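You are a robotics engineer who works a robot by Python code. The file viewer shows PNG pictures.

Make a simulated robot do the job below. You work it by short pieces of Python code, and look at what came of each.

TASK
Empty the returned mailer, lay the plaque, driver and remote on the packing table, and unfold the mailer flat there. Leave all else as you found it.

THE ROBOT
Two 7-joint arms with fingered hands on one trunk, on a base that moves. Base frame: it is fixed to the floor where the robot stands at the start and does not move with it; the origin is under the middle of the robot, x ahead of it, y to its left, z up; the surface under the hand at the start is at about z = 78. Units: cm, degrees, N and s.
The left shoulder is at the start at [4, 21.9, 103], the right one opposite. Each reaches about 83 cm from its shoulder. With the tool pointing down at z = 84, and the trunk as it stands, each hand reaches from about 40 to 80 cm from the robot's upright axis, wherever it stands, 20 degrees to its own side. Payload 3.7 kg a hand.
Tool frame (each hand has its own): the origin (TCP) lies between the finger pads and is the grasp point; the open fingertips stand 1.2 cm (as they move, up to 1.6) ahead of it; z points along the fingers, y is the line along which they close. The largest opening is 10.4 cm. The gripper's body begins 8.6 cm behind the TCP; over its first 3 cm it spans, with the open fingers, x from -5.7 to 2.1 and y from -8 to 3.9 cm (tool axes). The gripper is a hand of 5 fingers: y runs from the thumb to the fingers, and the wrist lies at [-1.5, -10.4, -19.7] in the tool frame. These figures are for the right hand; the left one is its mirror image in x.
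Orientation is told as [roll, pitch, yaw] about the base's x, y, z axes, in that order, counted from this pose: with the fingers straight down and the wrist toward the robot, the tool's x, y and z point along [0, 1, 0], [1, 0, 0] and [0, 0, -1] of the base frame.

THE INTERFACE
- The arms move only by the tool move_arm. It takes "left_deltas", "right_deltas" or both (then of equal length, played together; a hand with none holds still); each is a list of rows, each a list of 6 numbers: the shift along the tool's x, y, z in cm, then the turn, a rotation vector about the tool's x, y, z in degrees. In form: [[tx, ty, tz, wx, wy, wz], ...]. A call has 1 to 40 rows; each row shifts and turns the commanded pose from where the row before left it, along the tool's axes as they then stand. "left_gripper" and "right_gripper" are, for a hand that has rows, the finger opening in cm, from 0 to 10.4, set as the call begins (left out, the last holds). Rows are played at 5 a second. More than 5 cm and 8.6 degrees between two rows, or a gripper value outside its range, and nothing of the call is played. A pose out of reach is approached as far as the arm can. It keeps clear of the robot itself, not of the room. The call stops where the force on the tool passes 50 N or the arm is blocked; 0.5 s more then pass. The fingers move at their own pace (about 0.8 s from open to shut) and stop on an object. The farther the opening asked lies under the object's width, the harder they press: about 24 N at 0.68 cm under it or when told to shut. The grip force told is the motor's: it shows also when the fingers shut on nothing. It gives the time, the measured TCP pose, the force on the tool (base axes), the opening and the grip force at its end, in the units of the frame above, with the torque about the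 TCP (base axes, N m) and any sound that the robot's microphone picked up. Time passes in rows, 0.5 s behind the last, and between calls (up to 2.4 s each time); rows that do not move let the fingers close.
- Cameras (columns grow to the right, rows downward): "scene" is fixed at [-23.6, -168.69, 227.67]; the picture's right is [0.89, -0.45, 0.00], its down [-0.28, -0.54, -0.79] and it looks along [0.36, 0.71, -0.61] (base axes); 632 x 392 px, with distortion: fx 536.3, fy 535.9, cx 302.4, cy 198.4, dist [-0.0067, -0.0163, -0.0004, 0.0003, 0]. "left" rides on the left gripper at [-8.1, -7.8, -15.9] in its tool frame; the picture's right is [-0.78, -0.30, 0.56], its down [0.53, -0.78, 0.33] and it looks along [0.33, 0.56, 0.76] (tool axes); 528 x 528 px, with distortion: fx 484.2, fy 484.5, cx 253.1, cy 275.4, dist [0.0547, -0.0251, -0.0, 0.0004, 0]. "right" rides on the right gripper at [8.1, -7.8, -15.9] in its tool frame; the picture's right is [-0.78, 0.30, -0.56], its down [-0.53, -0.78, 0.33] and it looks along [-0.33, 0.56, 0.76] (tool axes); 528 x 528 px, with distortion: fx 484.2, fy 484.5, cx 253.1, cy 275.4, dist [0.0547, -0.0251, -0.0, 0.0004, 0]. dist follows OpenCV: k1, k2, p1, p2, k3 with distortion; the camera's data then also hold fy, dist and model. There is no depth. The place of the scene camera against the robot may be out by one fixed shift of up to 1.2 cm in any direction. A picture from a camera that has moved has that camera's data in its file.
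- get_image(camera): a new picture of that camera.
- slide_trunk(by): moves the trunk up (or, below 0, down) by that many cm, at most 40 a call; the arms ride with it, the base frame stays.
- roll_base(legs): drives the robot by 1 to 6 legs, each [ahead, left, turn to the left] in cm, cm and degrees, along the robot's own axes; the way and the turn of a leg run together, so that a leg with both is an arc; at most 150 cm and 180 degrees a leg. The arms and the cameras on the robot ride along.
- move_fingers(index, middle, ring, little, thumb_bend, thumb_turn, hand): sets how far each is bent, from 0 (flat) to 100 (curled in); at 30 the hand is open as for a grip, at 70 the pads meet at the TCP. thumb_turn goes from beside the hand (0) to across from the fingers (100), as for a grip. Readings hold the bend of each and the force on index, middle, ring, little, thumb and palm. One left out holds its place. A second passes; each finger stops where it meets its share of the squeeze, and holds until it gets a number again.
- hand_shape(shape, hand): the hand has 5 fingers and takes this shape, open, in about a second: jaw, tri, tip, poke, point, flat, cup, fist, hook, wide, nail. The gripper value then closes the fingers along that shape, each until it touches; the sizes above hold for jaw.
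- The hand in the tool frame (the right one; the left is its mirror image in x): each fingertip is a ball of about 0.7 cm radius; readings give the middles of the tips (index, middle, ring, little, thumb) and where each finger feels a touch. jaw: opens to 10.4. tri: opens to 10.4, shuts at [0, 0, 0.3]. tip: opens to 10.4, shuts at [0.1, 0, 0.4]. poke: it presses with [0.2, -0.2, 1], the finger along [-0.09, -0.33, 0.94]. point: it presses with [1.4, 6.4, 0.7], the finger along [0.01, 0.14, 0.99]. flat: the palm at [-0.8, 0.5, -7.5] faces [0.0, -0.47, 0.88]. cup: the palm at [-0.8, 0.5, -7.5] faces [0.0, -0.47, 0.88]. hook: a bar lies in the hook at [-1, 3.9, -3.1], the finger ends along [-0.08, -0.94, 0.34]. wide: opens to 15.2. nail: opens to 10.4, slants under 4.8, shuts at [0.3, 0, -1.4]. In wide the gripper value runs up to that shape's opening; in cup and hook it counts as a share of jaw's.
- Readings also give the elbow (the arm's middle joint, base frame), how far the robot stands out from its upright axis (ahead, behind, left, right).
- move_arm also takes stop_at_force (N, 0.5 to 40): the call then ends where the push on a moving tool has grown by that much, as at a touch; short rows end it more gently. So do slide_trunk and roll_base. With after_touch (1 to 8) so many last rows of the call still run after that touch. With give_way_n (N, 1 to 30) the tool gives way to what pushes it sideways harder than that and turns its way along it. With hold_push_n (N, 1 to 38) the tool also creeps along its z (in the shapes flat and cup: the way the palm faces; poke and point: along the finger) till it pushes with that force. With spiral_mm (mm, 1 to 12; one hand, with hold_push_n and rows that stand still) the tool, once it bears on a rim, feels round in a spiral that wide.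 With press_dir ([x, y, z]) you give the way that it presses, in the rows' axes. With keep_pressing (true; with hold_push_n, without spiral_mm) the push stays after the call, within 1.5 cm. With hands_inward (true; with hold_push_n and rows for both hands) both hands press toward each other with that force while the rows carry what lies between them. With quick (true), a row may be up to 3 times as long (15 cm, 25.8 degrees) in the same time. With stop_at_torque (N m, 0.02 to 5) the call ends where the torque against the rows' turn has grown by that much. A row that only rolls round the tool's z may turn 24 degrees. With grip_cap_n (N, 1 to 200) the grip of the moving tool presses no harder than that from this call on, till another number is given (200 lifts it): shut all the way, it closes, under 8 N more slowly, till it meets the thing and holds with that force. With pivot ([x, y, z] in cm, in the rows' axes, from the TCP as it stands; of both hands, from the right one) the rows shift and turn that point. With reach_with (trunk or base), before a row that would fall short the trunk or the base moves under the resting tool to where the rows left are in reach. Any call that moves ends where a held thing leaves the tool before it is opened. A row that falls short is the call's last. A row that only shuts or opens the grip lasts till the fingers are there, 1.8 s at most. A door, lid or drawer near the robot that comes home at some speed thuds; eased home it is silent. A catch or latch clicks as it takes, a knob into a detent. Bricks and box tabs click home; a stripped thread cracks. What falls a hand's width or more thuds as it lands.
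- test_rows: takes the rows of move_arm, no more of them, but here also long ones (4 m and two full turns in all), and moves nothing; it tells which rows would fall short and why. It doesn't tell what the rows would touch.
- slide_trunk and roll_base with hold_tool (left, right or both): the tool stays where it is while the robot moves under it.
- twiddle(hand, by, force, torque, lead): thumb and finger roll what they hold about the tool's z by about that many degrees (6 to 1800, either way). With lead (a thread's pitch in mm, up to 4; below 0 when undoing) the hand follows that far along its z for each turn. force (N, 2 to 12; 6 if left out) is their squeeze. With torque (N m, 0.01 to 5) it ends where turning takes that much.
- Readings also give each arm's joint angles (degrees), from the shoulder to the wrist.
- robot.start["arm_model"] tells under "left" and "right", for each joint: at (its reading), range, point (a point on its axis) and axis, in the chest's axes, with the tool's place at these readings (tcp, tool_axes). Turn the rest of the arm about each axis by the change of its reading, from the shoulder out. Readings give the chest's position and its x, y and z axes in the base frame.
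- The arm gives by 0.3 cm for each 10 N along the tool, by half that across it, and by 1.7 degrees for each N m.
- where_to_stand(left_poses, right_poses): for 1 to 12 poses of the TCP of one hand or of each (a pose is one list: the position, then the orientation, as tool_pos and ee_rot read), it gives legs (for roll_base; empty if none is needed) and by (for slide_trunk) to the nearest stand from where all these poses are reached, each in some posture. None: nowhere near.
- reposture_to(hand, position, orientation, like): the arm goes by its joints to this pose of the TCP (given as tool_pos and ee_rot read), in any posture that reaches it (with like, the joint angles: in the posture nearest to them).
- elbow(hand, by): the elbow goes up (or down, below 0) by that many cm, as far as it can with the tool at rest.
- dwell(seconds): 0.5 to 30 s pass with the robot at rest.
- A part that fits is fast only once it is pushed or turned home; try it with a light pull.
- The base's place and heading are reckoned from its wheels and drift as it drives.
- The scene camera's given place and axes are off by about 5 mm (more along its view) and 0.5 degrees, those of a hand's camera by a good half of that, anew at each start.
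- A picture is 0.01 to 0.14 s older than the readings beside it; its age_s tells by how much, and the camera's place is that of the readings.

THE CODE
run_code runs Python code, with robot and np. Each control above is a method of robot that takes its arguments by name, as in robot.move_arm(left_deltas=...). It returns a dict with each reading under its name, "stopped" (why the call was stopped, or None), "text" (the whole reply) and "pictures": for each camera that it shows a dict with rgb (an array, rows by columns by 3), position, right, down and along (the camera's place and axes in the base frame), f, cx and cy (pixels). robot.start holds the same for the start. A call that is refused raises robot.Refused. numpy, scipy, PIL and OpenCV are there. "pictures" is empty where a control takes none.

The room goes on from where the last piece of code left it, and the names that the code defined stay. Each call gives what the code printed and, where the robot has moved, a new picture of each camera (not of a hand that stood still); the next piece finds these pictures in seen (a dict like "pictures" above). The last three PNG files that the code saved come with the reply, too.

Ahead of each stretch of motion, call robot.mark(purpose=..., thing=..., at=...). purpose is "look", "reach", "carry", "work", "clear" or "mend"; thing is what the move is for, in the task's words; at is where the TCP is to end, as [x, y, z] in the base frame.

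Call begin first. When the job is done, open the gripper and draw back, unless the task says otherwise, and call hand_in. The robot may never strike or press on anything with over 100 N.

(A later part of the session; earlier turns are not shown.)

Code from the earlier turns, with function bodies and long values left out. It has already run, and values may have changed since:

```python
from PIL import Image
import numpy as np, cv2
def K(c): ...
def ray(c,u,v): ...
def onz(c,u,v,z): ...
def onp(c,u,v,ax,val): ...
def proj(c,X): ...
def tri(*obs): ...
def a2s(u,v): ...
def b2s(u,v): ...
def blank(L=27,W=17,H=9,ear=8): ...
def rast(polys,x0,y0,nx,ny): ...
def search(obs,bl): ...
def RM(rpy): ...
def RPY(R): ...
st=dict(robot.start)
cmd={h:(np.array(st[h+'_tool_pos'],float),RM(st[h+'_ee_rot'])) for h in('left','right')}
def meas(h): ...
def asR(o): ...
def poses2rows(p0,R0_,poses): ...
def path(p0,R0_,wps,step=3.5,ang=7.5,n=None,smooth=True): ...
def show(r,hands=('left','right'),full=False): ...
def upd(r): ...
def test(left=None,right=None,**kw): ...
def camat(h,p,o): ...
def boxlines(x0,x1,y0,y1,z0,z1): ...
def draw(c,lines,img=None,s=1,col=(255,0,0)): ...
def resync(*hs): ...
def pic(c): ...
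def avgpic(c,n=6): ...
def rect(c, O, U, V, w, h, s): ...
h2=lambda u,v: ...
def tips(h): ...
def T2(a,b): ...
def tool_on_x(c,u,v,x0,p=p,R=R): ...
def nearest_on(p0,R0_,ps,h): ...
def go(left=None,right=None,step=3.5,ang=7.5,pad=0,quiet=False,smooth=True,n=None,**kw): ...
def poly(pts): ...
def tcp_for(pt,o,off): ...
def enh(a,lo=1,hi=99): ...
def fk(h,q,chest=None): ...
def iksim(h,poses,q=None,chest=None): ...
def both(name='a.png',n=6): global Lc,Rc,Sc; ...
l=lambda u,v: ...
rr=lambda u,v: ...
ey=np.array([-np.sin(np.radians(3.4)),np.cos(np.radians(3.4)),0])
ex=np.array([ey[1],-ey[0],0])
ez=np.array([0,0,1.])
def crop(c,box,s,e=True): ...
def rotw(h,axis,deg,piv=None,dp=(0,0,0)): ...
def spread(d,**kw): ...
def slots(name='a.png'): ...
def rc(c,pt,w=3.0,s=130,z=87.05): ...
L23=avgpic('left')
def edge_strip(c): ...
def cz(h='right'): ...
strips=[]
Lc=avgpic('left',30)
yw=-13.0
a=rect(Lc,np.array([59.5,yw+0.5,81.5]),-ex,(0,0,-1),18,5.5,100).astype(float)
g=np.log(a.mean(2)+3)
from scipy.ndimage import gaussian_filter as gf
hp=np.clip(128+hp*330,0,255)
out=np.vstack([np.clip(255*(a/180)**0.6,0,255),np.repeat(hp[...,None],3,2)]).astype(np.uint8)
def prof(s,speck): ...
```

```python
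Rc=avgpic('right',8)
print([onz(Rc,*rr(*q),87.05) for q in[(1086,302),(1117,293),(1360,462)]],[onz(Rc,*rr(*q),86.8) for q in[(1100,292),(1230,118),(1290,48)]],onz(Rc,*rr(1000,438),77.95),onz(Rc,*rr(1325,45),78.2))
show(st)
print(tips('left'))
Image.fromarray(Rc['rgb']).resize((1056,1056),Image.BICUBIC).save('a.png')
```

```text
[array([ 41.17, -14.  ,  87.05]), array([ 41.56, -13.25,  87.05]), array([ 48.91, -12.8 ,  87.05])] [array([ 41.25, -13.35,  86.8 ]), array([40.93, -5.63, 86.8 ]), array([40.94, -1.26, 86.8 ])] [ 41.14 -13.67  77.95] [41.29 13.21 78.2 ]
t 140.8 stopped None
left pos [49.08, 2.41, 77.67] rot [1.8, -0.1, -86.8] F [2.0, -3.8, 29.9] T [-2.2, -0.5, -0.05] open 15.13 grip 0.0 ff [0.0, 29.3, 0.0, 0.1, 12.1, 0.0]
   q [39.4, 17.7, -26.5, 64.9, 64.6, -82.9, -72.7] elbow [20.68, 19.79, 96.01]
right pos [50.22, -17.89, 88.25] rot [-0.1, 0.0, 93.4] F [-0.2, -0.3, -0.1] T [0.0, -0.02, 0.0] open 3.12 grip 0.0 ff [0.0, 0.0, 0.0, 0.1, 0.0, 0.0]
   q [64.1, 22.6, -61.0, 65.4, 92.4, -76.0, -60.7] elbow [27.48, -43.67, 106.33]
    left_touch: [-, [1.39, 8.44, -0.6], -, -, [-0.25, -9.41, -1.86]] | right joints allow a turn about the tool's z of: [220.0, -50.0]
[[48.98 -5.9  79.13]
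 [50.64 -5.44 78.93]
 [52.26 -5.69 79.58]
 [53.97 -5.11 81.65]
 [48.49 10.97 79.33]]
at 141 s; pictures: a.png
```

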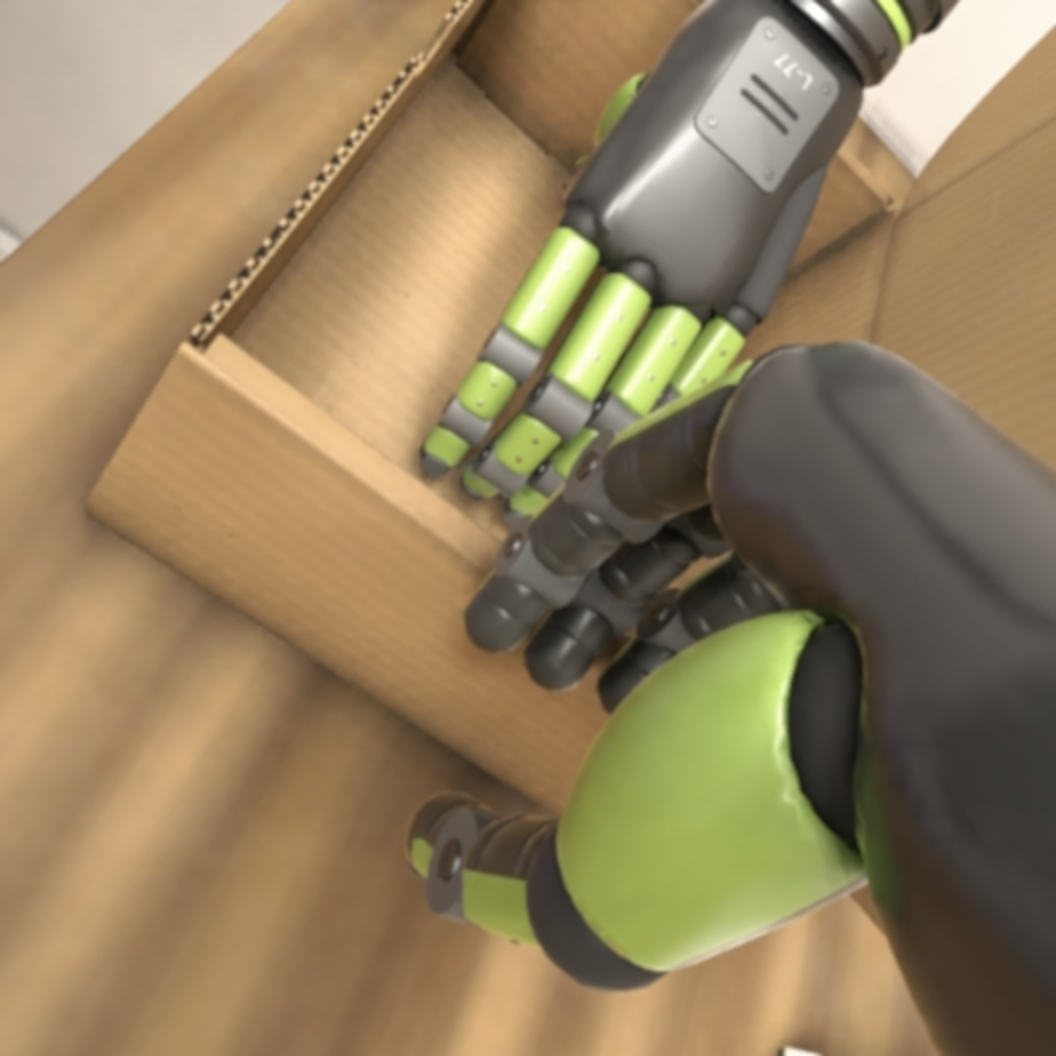

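```python
robot.mark(purpose='reach',thing='front wall of the mailer',at=[40.6,-7,86])
r=go(right=[((48,-18,90.5),(0,0,80),2.5),((41,-12,90.5),(0,0,30)),((40.5,-7.2,89.5),(0,0,3)),((40.5,-7.2,86.1),None,1.8)],stop_at_force=8)
R24=avgpic('right');L24=avgpic('left')
robot.mark(purpose='work',thing='front wall of the mailer',at=[38,-7,86])
if not r['stopped']:
    r=go(right=[(cmd['right'][0]-1.9*ex,None)],step=0.25,pad=2,quiet=True,stop_at_force=20);show(r);print(cz())
both()
```

```text
t 149.7 stopped None
right pos [40.57, -7.27, 86.2] rot [0.1, -0.3, 2.9] F [0.6, -0.1, 1.0] T [0.03, -0.01, 0.02] open 3.12 grip 0.1 ff [0.0, 0.0, 0.0, 0.0, 0.0, 0.1]
   q [51.2, 11.2, -72.8, 104.6, 17.2, -96.1, 72.4] elbow [24.97, -37.12, 99.16]
    left_touch: [[-0.62, 8.21, -0.89], [0.73, 8.92, -0.85], -, -, [-0.16, -8.61, -1.26]] | right joints allow a turn about the tool's z of: [30.0, -220.0]
t 152.2 stopped None
left pos [48.91, 2.26, 77.26] rot [1.3, -0.4, -86.8] F [-0.7, -6.5, 29.2] T [-2.32, -0.33, -0.01] open 15.16 grip 0.1 ff [2.5, 25.6, 0.0, 0.0, 1.8, 0.0]
   q [39.4, 17.5, -26.5, 64.1, 64.8, -82.7, -73.0] elbow [20.55, 19.26, 96.21]
right pos [38.89, -7.05, 85.97] rot [0.0, -0.5, 2.8] F [5.2, 0.2, 0.5] T [0.0, -0.05, 0.01] open 3.14 grip 0.0 ff [3.0, 2.2, 0.4, 0.0, 0.0, 0.0]
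   q [50.7, 11.6, -74.5, 107.9, 16.4, -98.2, 74.7] elbow [24.53, -37.87, 98.82]
    left_touch: [[-0.59, 8.29, -0.89], [0.79, 9.01, -0.93], -, -, [-0.09, -8.69, -1.17]] | right_touch: [[0.61, 1.82, 0.46], [-1.08, 1.82, 0.53], [-2.74, 1.65, 0.06], -, -] | right joints allow a turn about the tool's z of: [100.0, -230.0]
[[40.68, -6.35, 85.53], [40.77, -8.04, 85.46], [40.67, -9.71, 85.92], None, None]
at 152 s; pictures: scene, right, left, a.png
```

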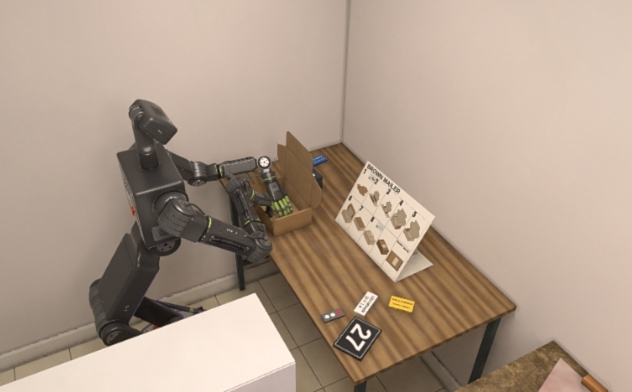

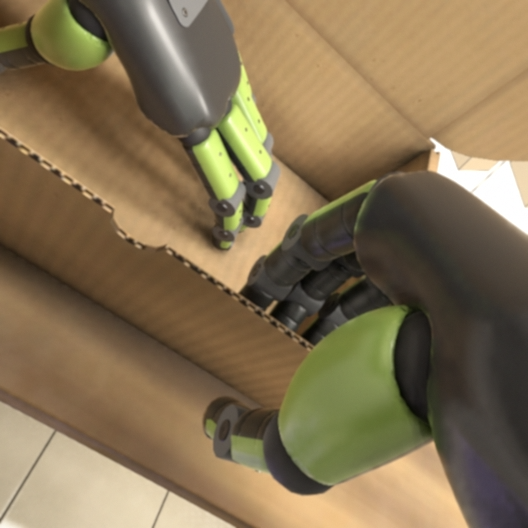

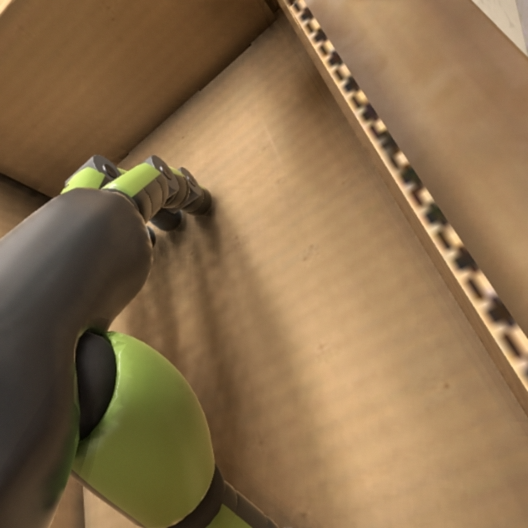

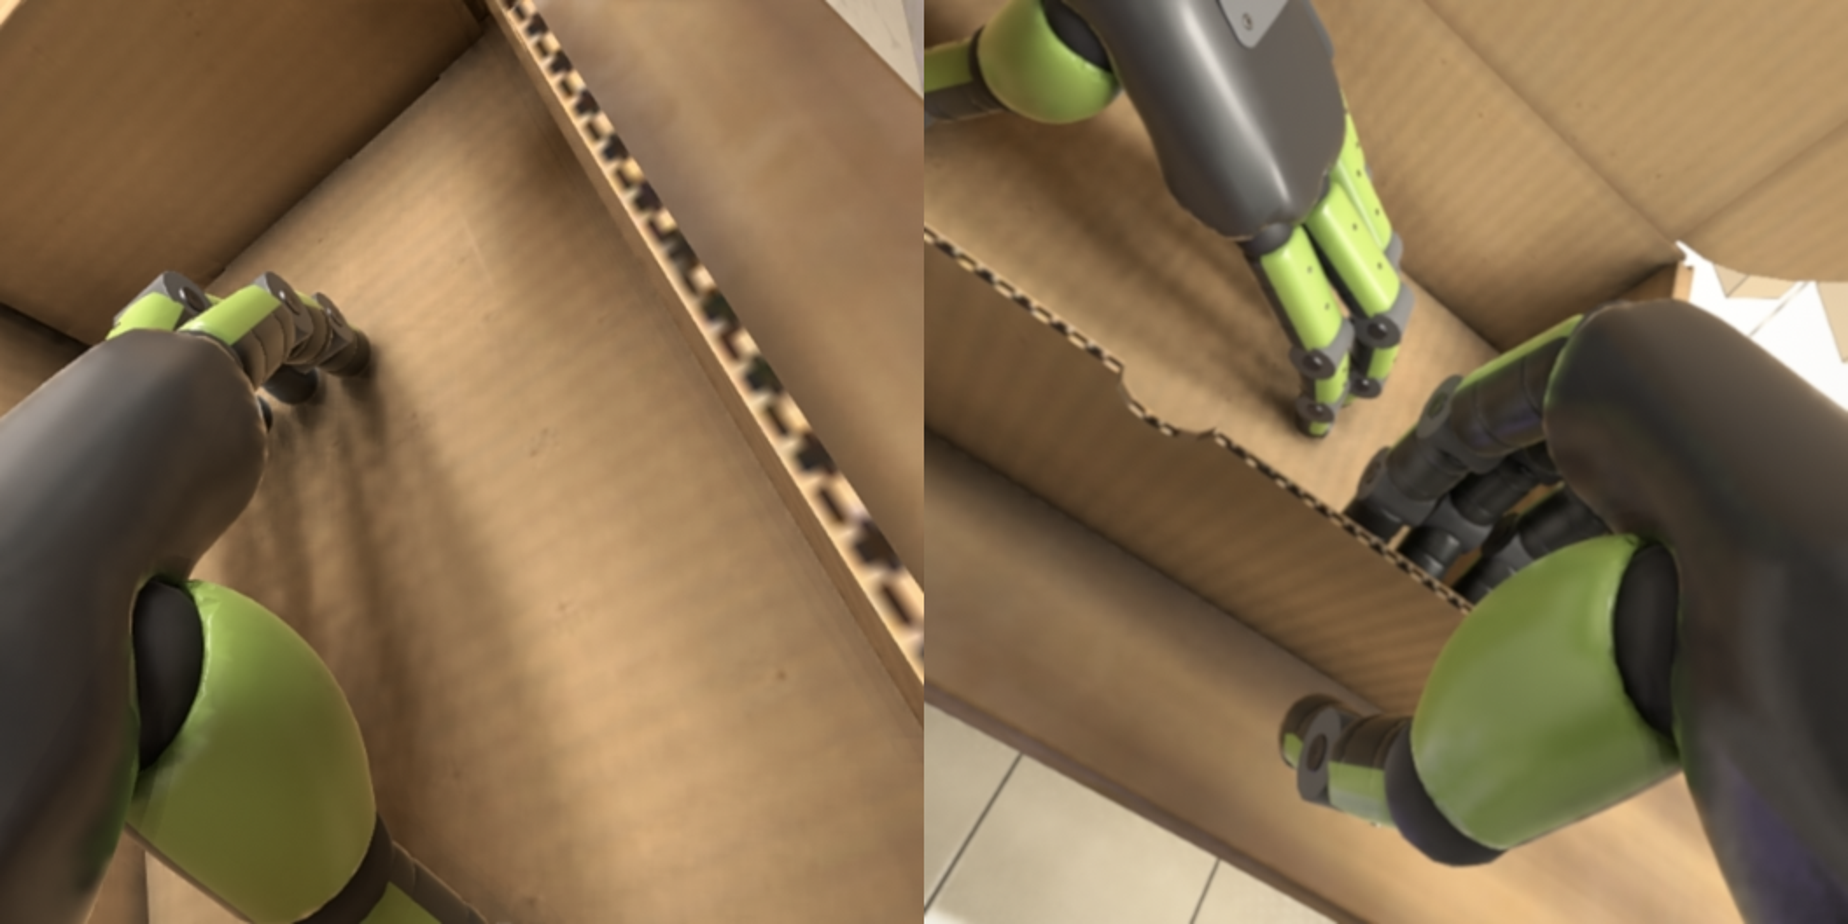

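```python
r=go(right=[(cmd['right'][0]-1.2*ex,None)],step=0.25,pad=2,quiet=True,stop_at_force=22);show(r);print(cz())
both()
```

```text
t 154.1 stopped None
left pos [48.64, 2.42, 77.28] rot [1.0, -0.5, -87.7] F [-8.6, -4.4, 32.0] T [-2.41, -0.3, -0.45] open 15.11 grip 0.0 ff [2.6, 27.2, 0.0, 0.0, 2.1, 0.0]
   q [39.2, 17.7, -26.5, 64.7, 65.2, -83.4, -73.3] elbow [20.59, 19.62, 96.12]
right pos [38.17, -7.0, 86.1] rot [0.1, -0.9, 2.8] F [17.6, 4.5, -0.6] T [0.0, -0.06, 0.15] open 3.23 grip 0.1 ff [8.8, 6.3, 3.0, 0.1, 0.1, 0.0]
   q [50.0, 11.9, -74.9, 109.9, 15.4, -99.3, 75.5] elbow [24.32, -37.94, 99.25]
    left_touch: [[-0.64, 8.29, -0.89], [0.62, 8.94, -0.9], -, -, [-0.1, -8.62, -1.17]] | right_touch: [[0.59, 1.85, 0.51], [-1.02, 1.86, 0.39], [-2.76, 1.8, 0.03], -, -] | right joints allow a turn about the tool's z of: [20.0, -240.0]
[[40.0, -6.32, 85.62], [40.08, -7.93, 85.74], [40.1, -9.67, 86.09], None, None]
at 154 s; pictures: scene, right, left, a.png
```

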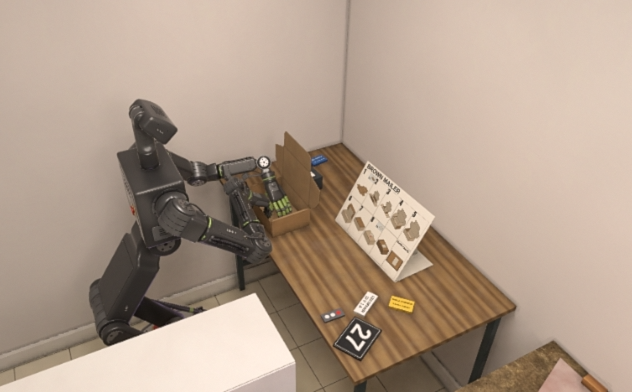

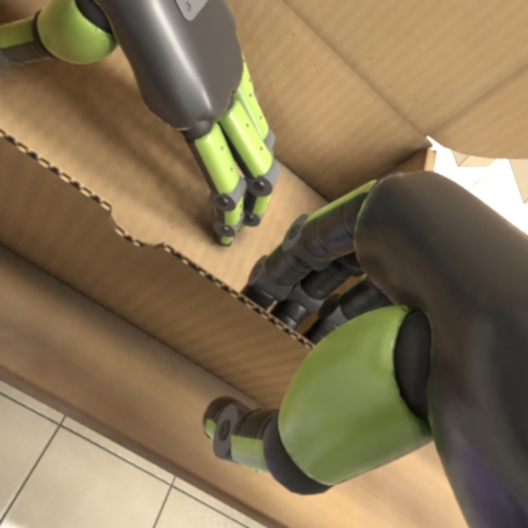

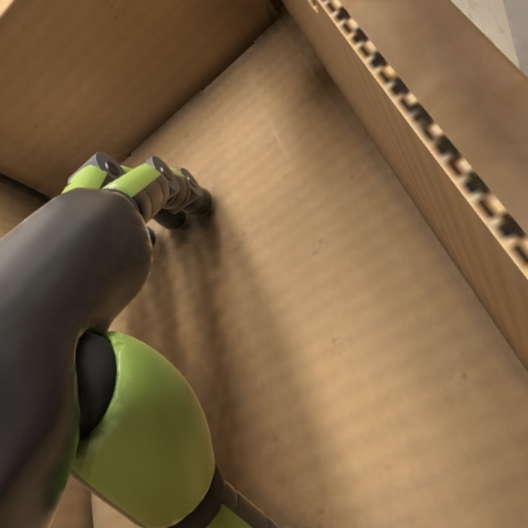

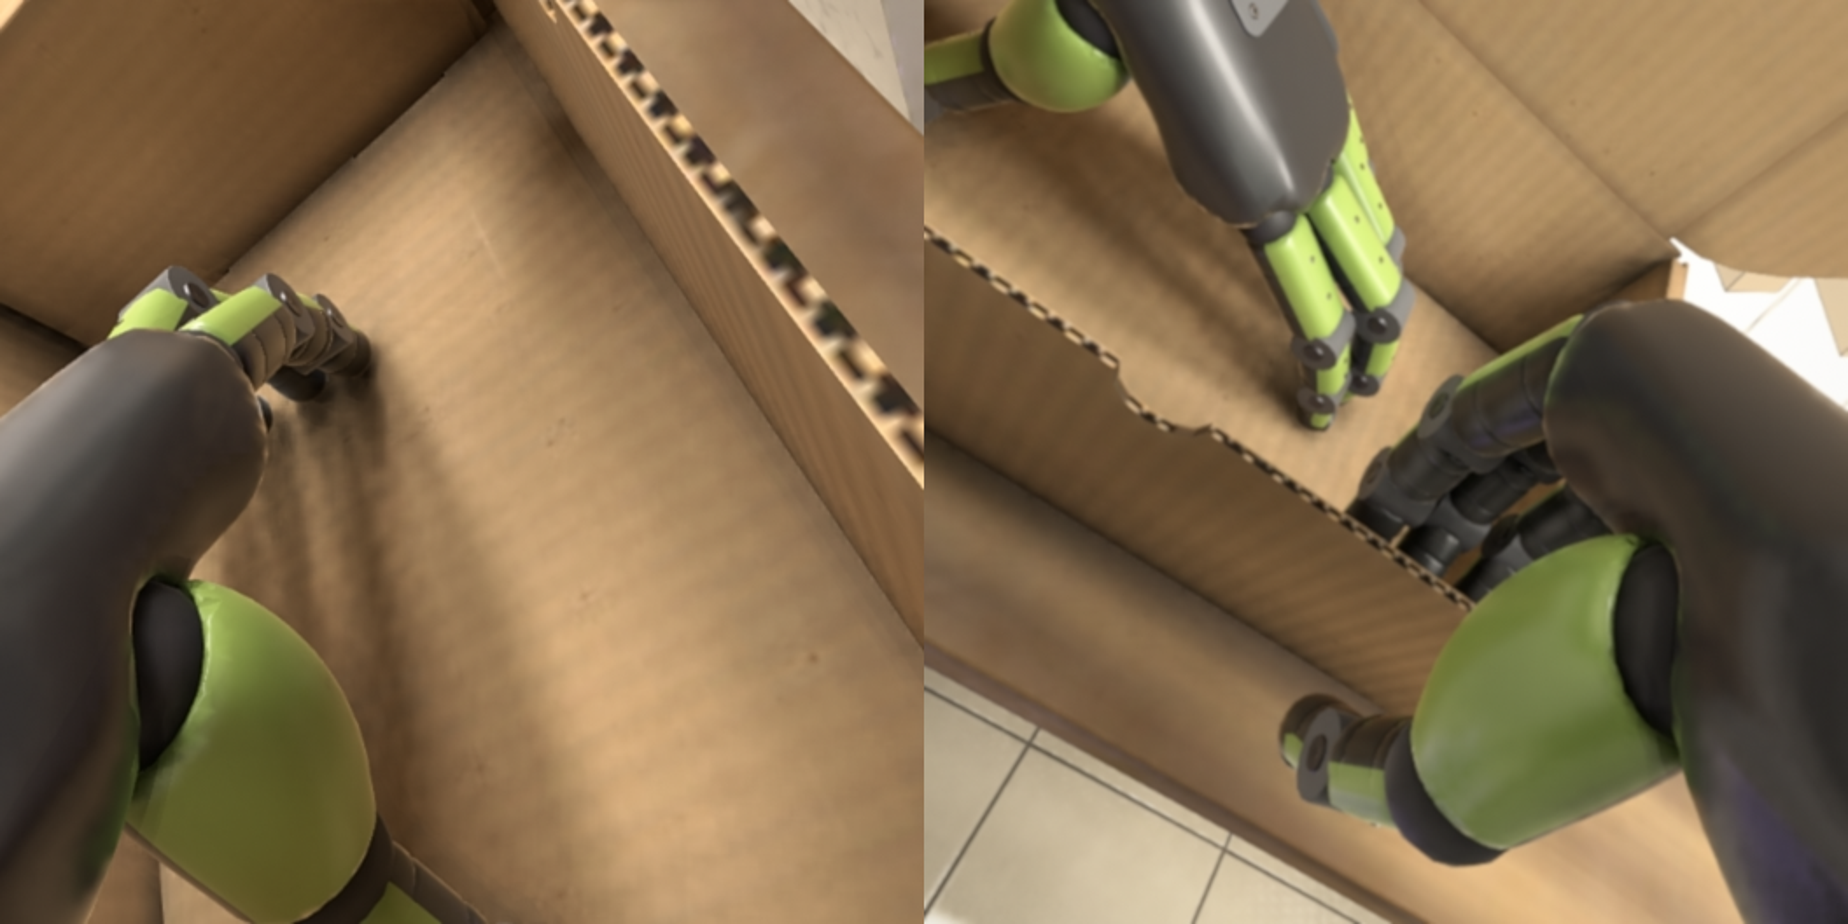

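```python
Rc=avgpic('right',8);Lc=avgpic('left',8)
ims=[rect(c,(61,8,86.8),(0,-1,0),(-1,0,0),26,26,32) for c in (R24,Rc)]
Image.fromarray(np.hstack(ims)).save('a.png')
ims=[rect(c,(46,12,78.0),(0,-1,0),(-1,0,0),26,10,32) for c in (R24,Rc)]
Image.fromarray(np.hstack(ims)).save('b.png')
Image.fromarray(np.hstack([np.array(crop(c,(170,0,350,120),5)) for c in (L24,Lc)])).save('c.png')
```

```text
at 154 s; pictures: a.png, b.png, c.png
```

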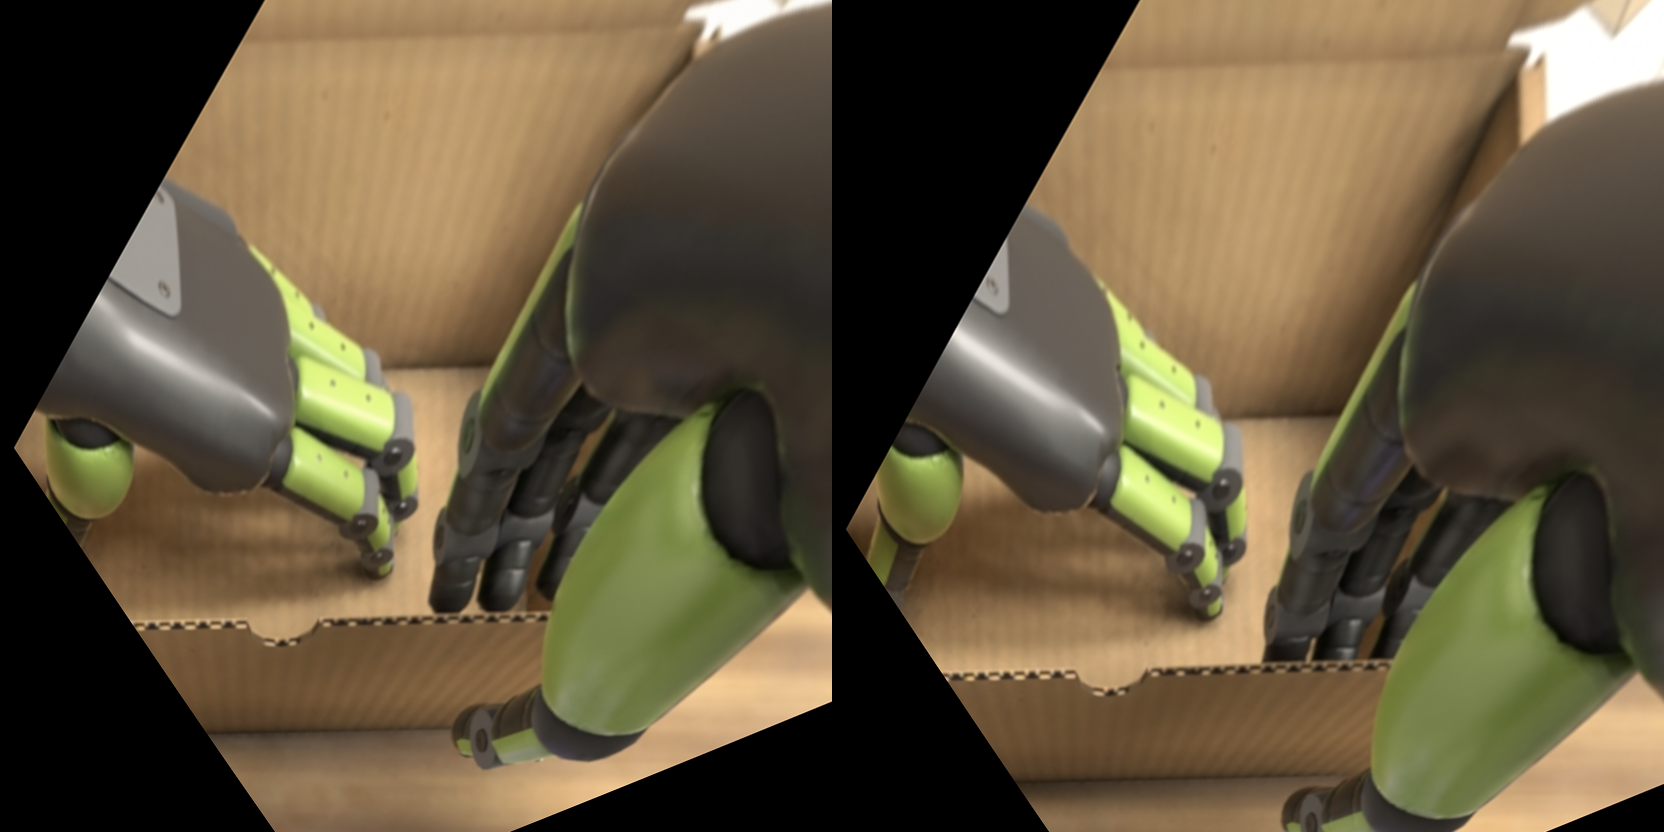

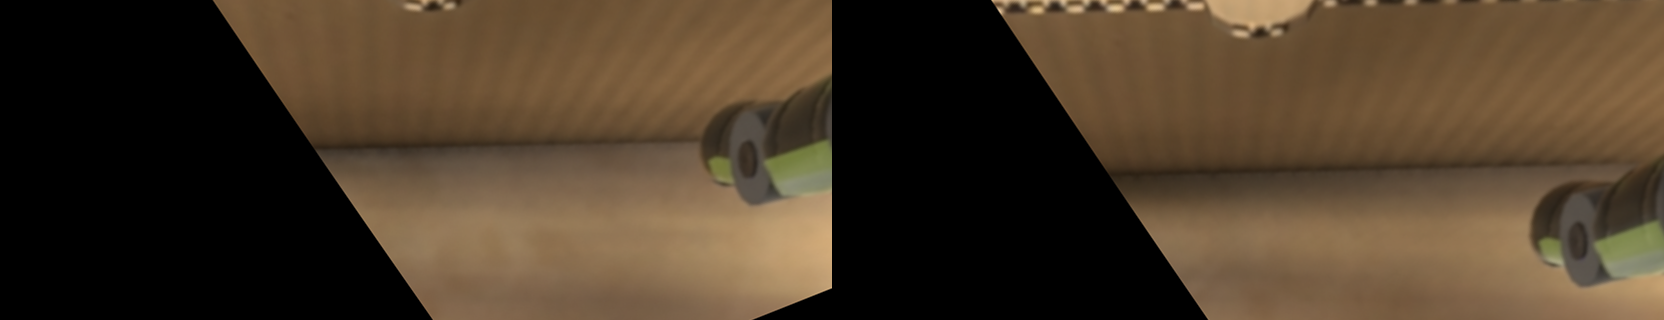

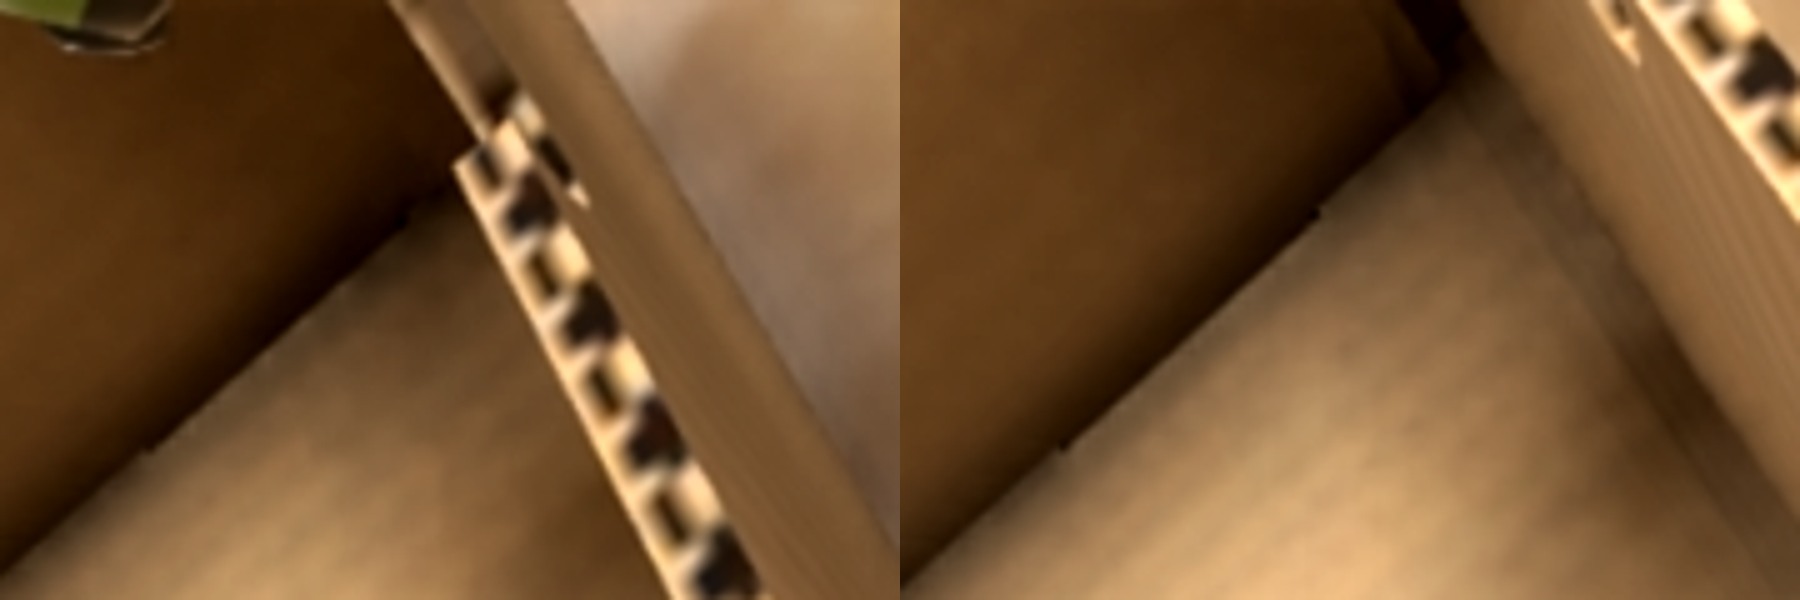

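```python
r=go(right=[(cmd['right'][0]+1.0*ex,None)],step=0.5,quiet=True)
robot.mark(purpose='reach',thing='back wall of the mailer',at=[52,0.3,78])
cmd['left']=(np.array([48.6,3.0,77.0]),RM((0,5,-86.6)))
r=go(left=[((48.6,2.6,78.3),(0,2,-86.6),0.7),((50.6,0.4,78.3),(0,0,-87.5),1.2)],quiet=True);resync('left');show(r)
print(tips('left'))
both()
```

```text
t 156.6 stopped None
left pos [50.49, 0.64, 77.85] rot [0.5, -2.8, -88.4] F [-4.9, 5.9, 18.4] T [-1.2, -0.2, -0.27] open 15.0 grip 0.1 ff [0.0, 17.0, 0.0, 0.1, 0.9, 0.0]
   q [43.6, 14.1, -26.4, 56.3, 66.1, -82.9, -76.8] elbow [22.86, 17.84, 97.04]
right pos [38.61, -7.05, 85.91] rot [-0.1, -0.4, 2.9] F [1.5, -1.1, 1.8] T [0.03, -0.04, -0.02] open 3.15 grip 0.0 ff [1.1, 0.0, 0.0, 0.0, 0.0, 0.0]
   q [50.2, 11.6, -74.4, 108.4, 16.3, -98.6, 74.7] elbow [24.5, -37.39, 98.69]
    left_touch: [-, [0.88, 7.23, 0.04], -, -, [0.07, -8.41, -0.81]] | right_touch: [[0.53, 1.52, 0.41], -, -, -, -] | left joints allow a turn about the tool's z of: [30.0, -100.0]
[[50.   -7.49 79.69]
 [51.88 -6.23 79.02]
 [53.48 -7.45 80.09]
 [55.25 -6.82 82.09]
 [50.25  9.16 78.95]]
at 157 s; pictures: scene, right, left, a.png
```

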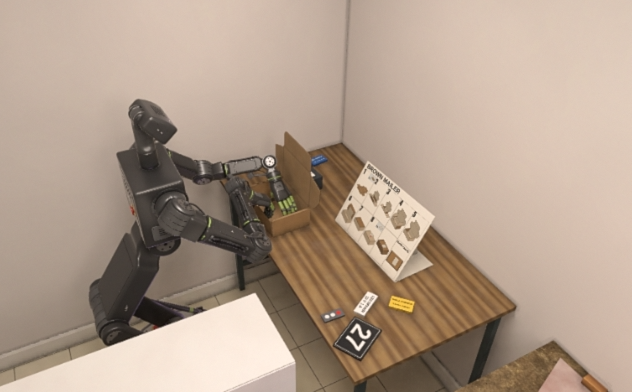

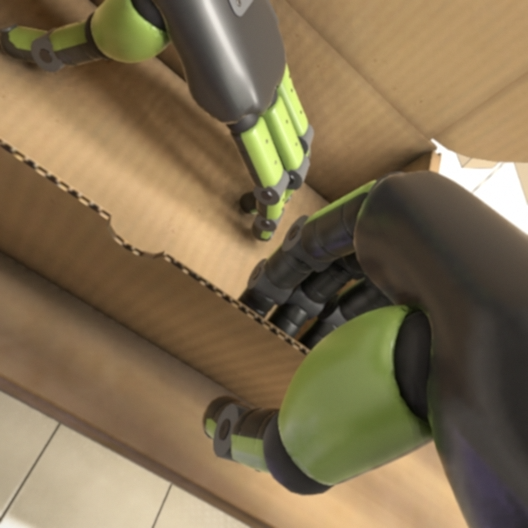

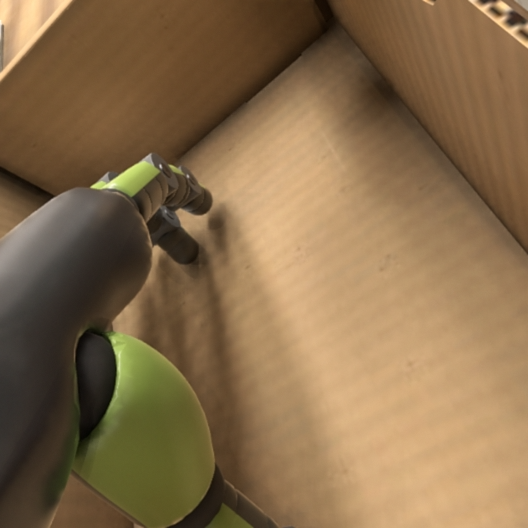

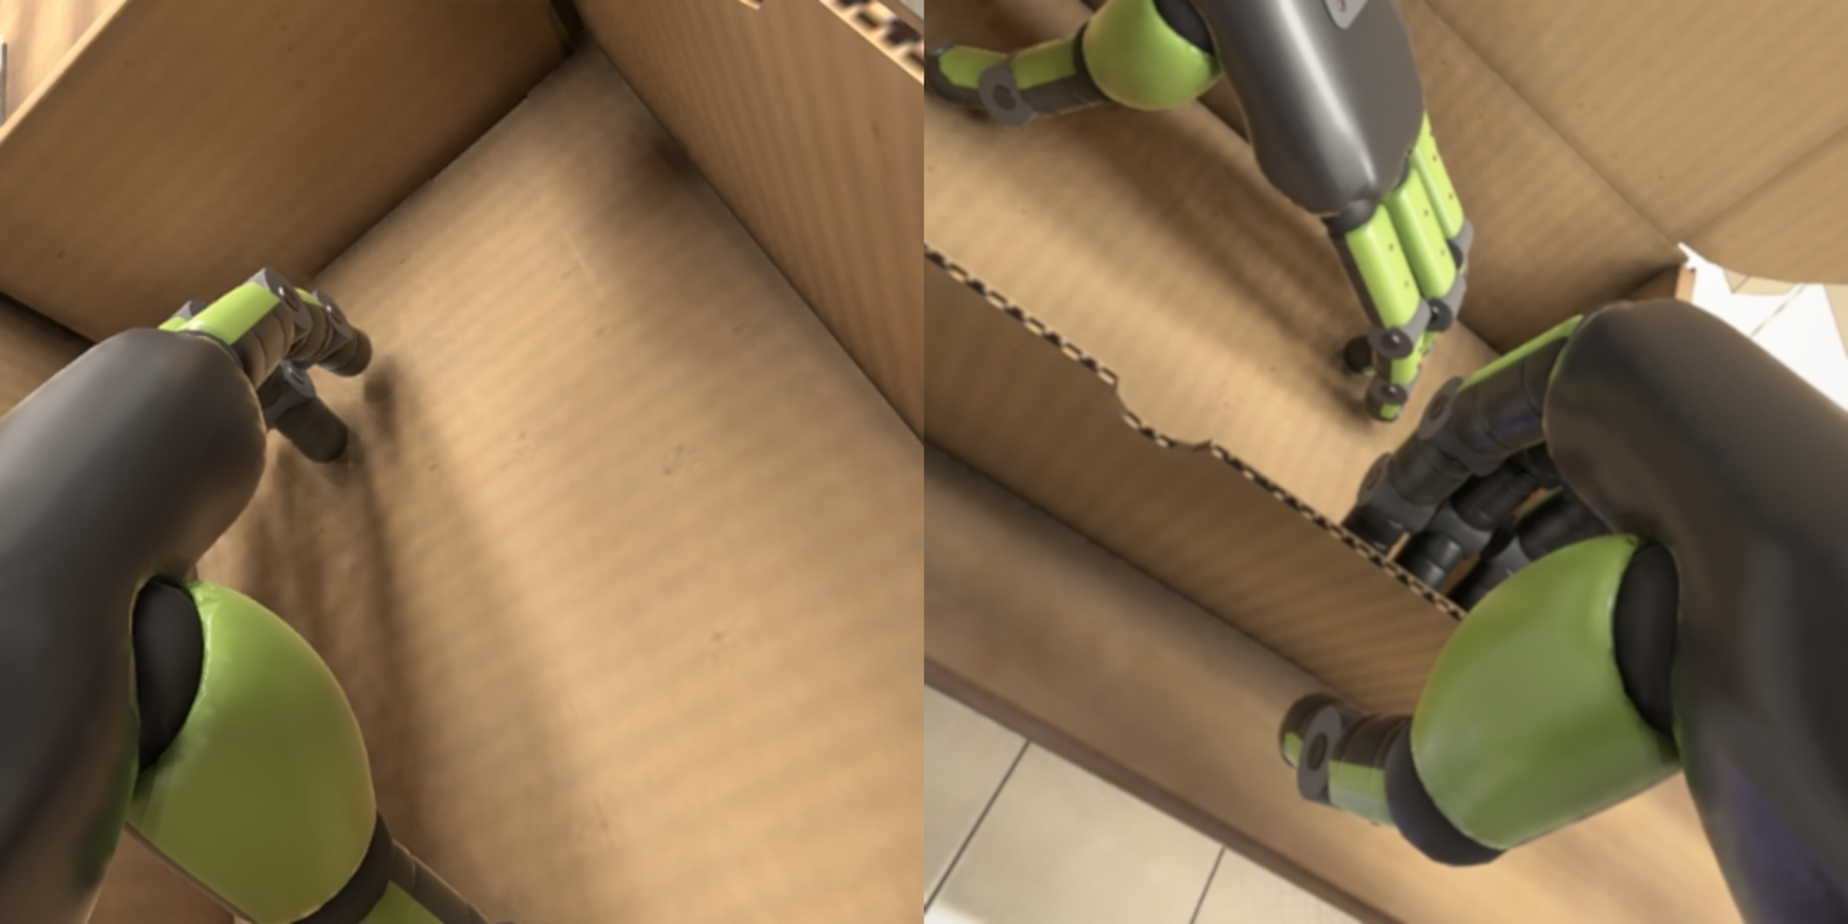

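```python
r=go(left=[(cmd['left'][0]+1.35*ez,None)],step=0.7,quiet=True);resync('left');show(r,('left',));print(tips('left'))
```

```text
t 157.5 stopped None
left pos [50.36, 0.68, 78.18] rot [0.1, -0.1, -87.7] F [-0.8, -0.2, -0.7] T [0.0, -0.01, -0.01] open 15.16 grip 0.0 ff [0.0, 0.0, 0.0, 0.1, 0.0, 0.0]
   q [43.6, 14.3, -27.5, 58.9, 64.1, -83.7, -73.1] elbow [22.57, 17.51, 97.33]
    left joints allow a turn about the tool's z of: [30.0, -100.0]
[[49.99 -7.53 79.64]
 [51.95 -7.67 79.5 ]
 [53.47 -7.55 79.88]
 [55.24 -6.91 82.02]
 [50.03  9.14 79.69]]
at 158 s; pictures: scene, left
```

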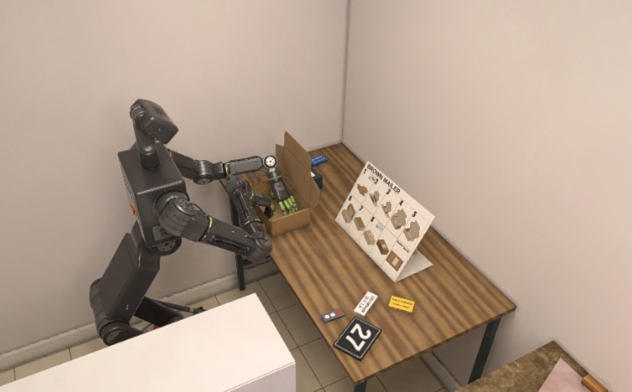

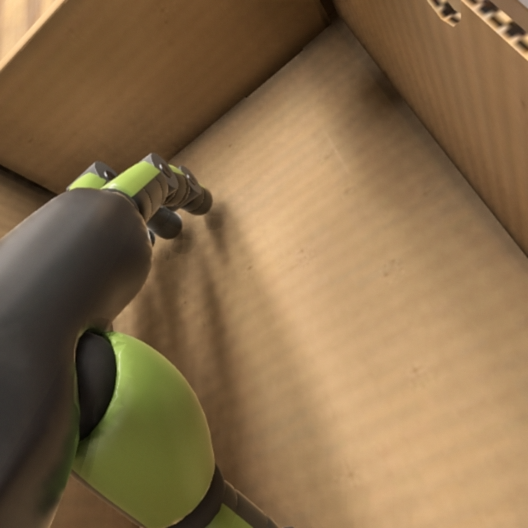

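```python
robot.mark(purpose='work',thing='front and back walls of the mailer',at=[54,0.7,78])
r=go(left=[(cmd['left'][0]+3.2*ex,None)],step=0.4,quiet=True,stop_at_force=12,pad=2);show(r);print(cz('left'),cz())
both()
```

```text
t 160.0 stopped None
left pos [53.51, 0.79, 78.23] rot [0.4, -0.2, -88.4] F [-5.9, -2.5, 0.8] T [-0.05, -0.4, -0.32] open 15.21 grip 0.1 ff [0.0, 0.0, 0.0, 4.3, 0.0, 1.8]
   q [50.6, 10.9, -27.8, 44.8, 64.2, -81.9, -80.3] elbow [25.27, 15.85, 99.82]
right pos [38.86, -7.04, 85.97] rot [0.1, -0.5, 2.9] F [6.5, 2.3, 0.4] T [0.0, -0.02, 0.08] open 3.14 grip 0.0 ff [3.4, 2.6, 0.9, 0.1, 0.0, 0.1]
   q [50.3, 11.6, -74.4, 108.5, 16.0, -98.7, 74.8] elbow [24.52, -37.66, 98.71]
    left_touch: [-, -, -, [5.27, 4.43, -5.93], -] | right_touch: [[0.61, 1.97, 0.55], [-1.0, 1.83, 0.49], [-2.73, 1.78, 0.13], -, -] | left joints allow a turn about the tool's z of: [10.0, -110.0]
[None, None, None, [58.86, -3.47, 84.21], None] [[40.8, -6.33, 85.44], [40.74, -7.95, 85.49], [40.78, -9.68, 85.85], None, None]
at 160 s; pictures: scene, left, a.png
```

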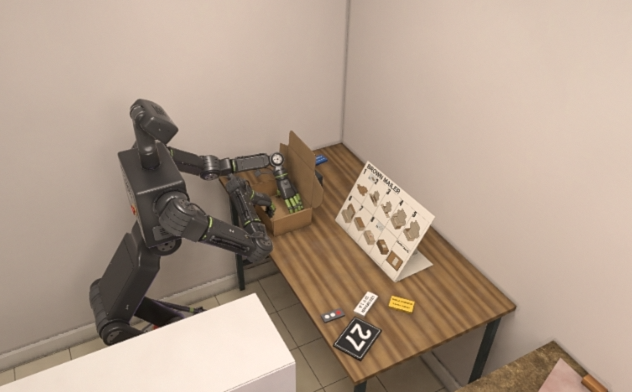

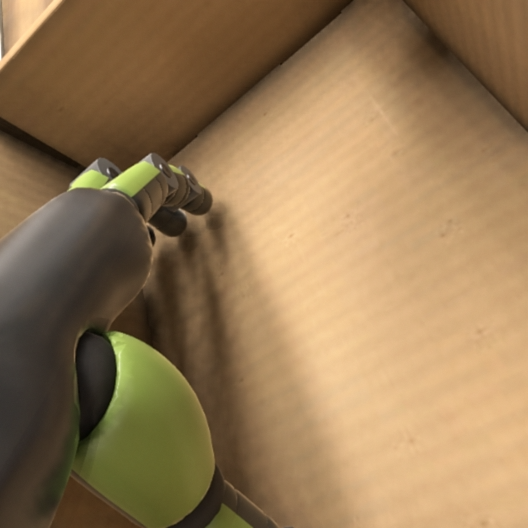

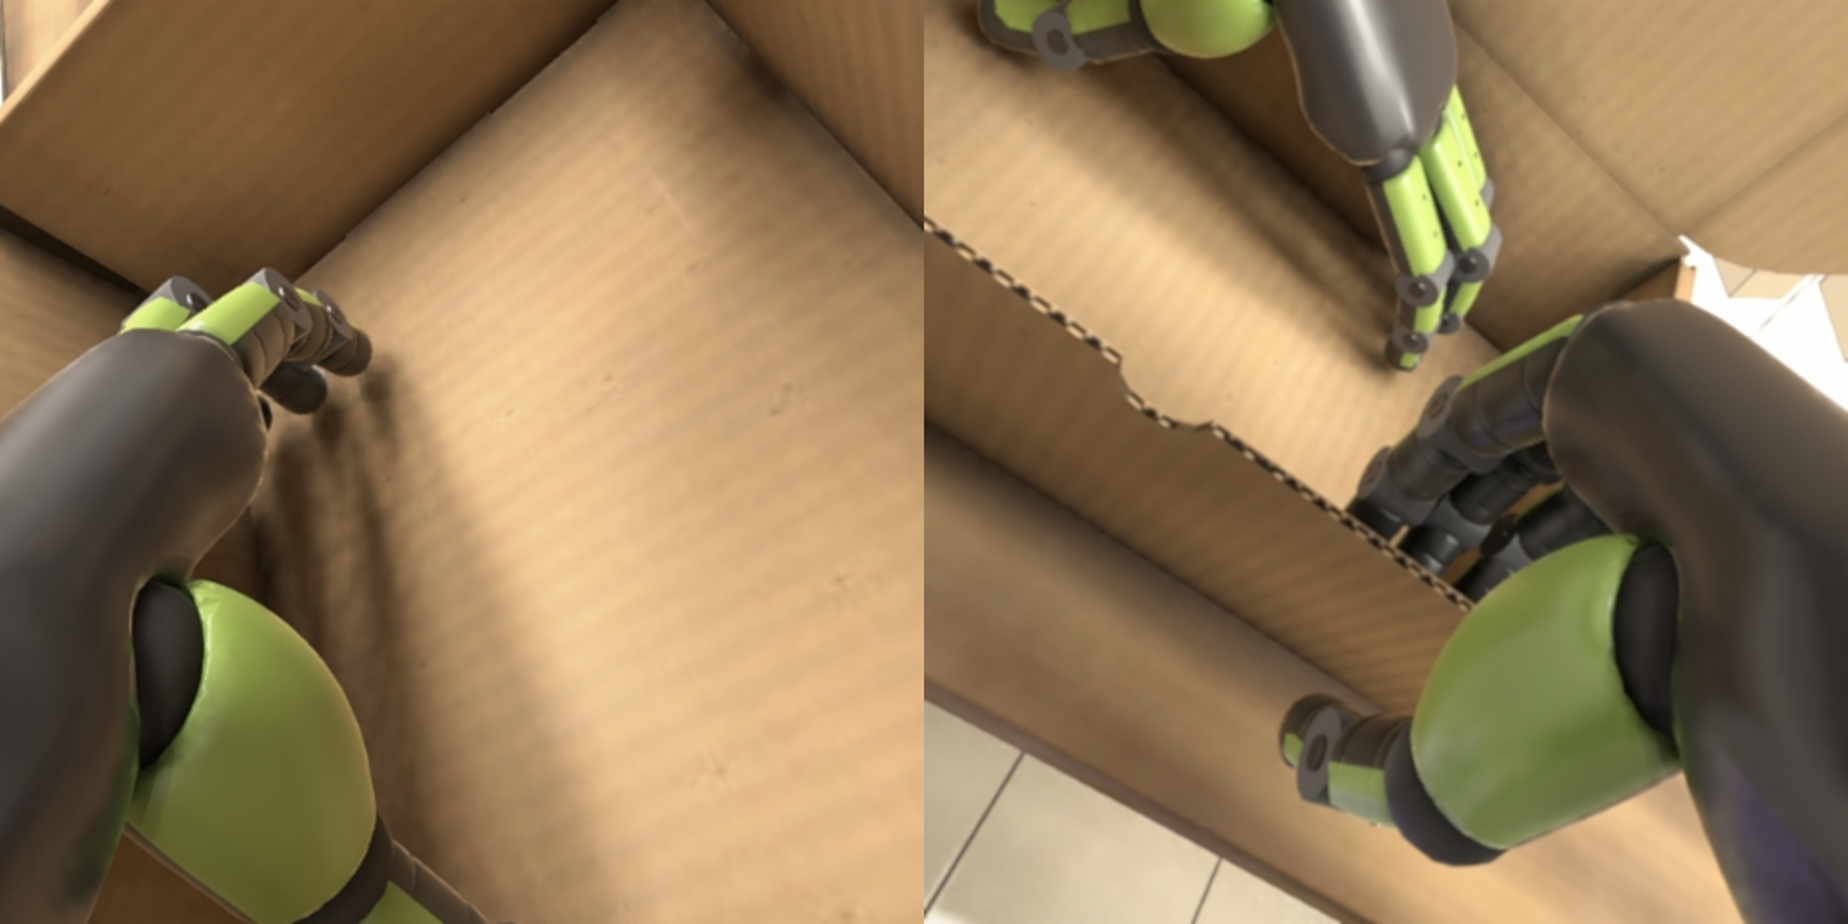

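```python
strips=[np.array(crop(Lc,(160,0,380,170),2.7))]
for k in range(2):
    r=go(left=[(cmd['left'][0]+0.45*ex,None)],right=[(cmd['right'][0]-0.7*ex,None)],step=0.25,quiet=True,pad=1);show(r)
    both();strips.append(np.array(crop(Lc,(160,0,380,170),2.7)))
    if abs(r['right_force'][0])<8: break
Image.fromarray(np.hstack(strips)).save('b.png')
```

```text
t 161.3 stopped None
left pos [53.72, 0.78, 78.01] rot [1.5, -0.2, -89.8] F [-16.0, -3.2, 3.4] T [0.09, -1.16, -0.96] open 15.21 grip 0.1 ff [0.1, 0.1, 0.0, 13.1, 0.0, 4.3]
   q [50.9, 10.6, -27.9, 43.9, 64.3, -81.6, -82.4] elbow [25.3, 15.67, 99.95]
right pos [38.59, -7.22, 86.04] rot [0.0, -0.8, 2.8] F [17.8, 3.1, -1.3] T [0.02, -0.02, 0.16] open 3.35 grip 0.1 ff [8.5, 6.3, 2.6, 0.0, 0.1, 0.0]
   q [50.0, 11.7, -74.5, 109.4, 15.5, -99.2, 75.1] elbow [24.09, -37.54, 98.62]
    left_touch: [-, -, -, [5.31, 4.19, -6.22], -] | right_touch: [[0.61, 2.16, 0.57], [-1.15, 1.95, 0.49], [-2.81, 1.91, 0.14], -, -] | left joints allow a turn about the tool's z of: [10.0, -110.0] | right joints allow a turn about the tool's z of: [90.0, -240.0]
t 162.6 stopped None
left pos [53.96, 0.64, 77.94] rot [2.3, 0.3, -91.6] F [-27.9, -4.5, 4.3] T [0.34, -1.88, -1.83] open 15.21 grip 0.0 ff [0.1, 0.0, 0.0, 22.8, 0.0, 6.2]
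   q [51.6, 10.1, -28.4, 42.6, 64.1, -81.6, -84.7] elbow [25.71, 15.39, 100.35]
right pos [38.33, -7.26, 86.05] rot [0.1, -1.2, 2.6] F [28.8, 3.9, -3.7] T [0.09, -0.05, 0.2] open 3.23 grip 0.1 ff [14.0, 10.2, 4.5, 0.0, 0.0, 0.0]
   q [49.7, 11.9, -74.6, 110.2, 14.9, -99.7, 75.4] elbow [24.16, -37.56, 98.32]
    left_touch: [-, -, -, [4.99, 8.14, -4.16], -] | right_touch: [[0.58, 2.15, 0.49], [-1.06, 2.11, 0.41], [-2.71, 1.92, -0.09], -, -] | left joints allow a turn about the tool's z of: [10.0, -120.0] | right joints allow a turn about the tool's z of: [20.0, -240.0]
at 163 s; pictures: scene, right, left, a.png, b.png
```

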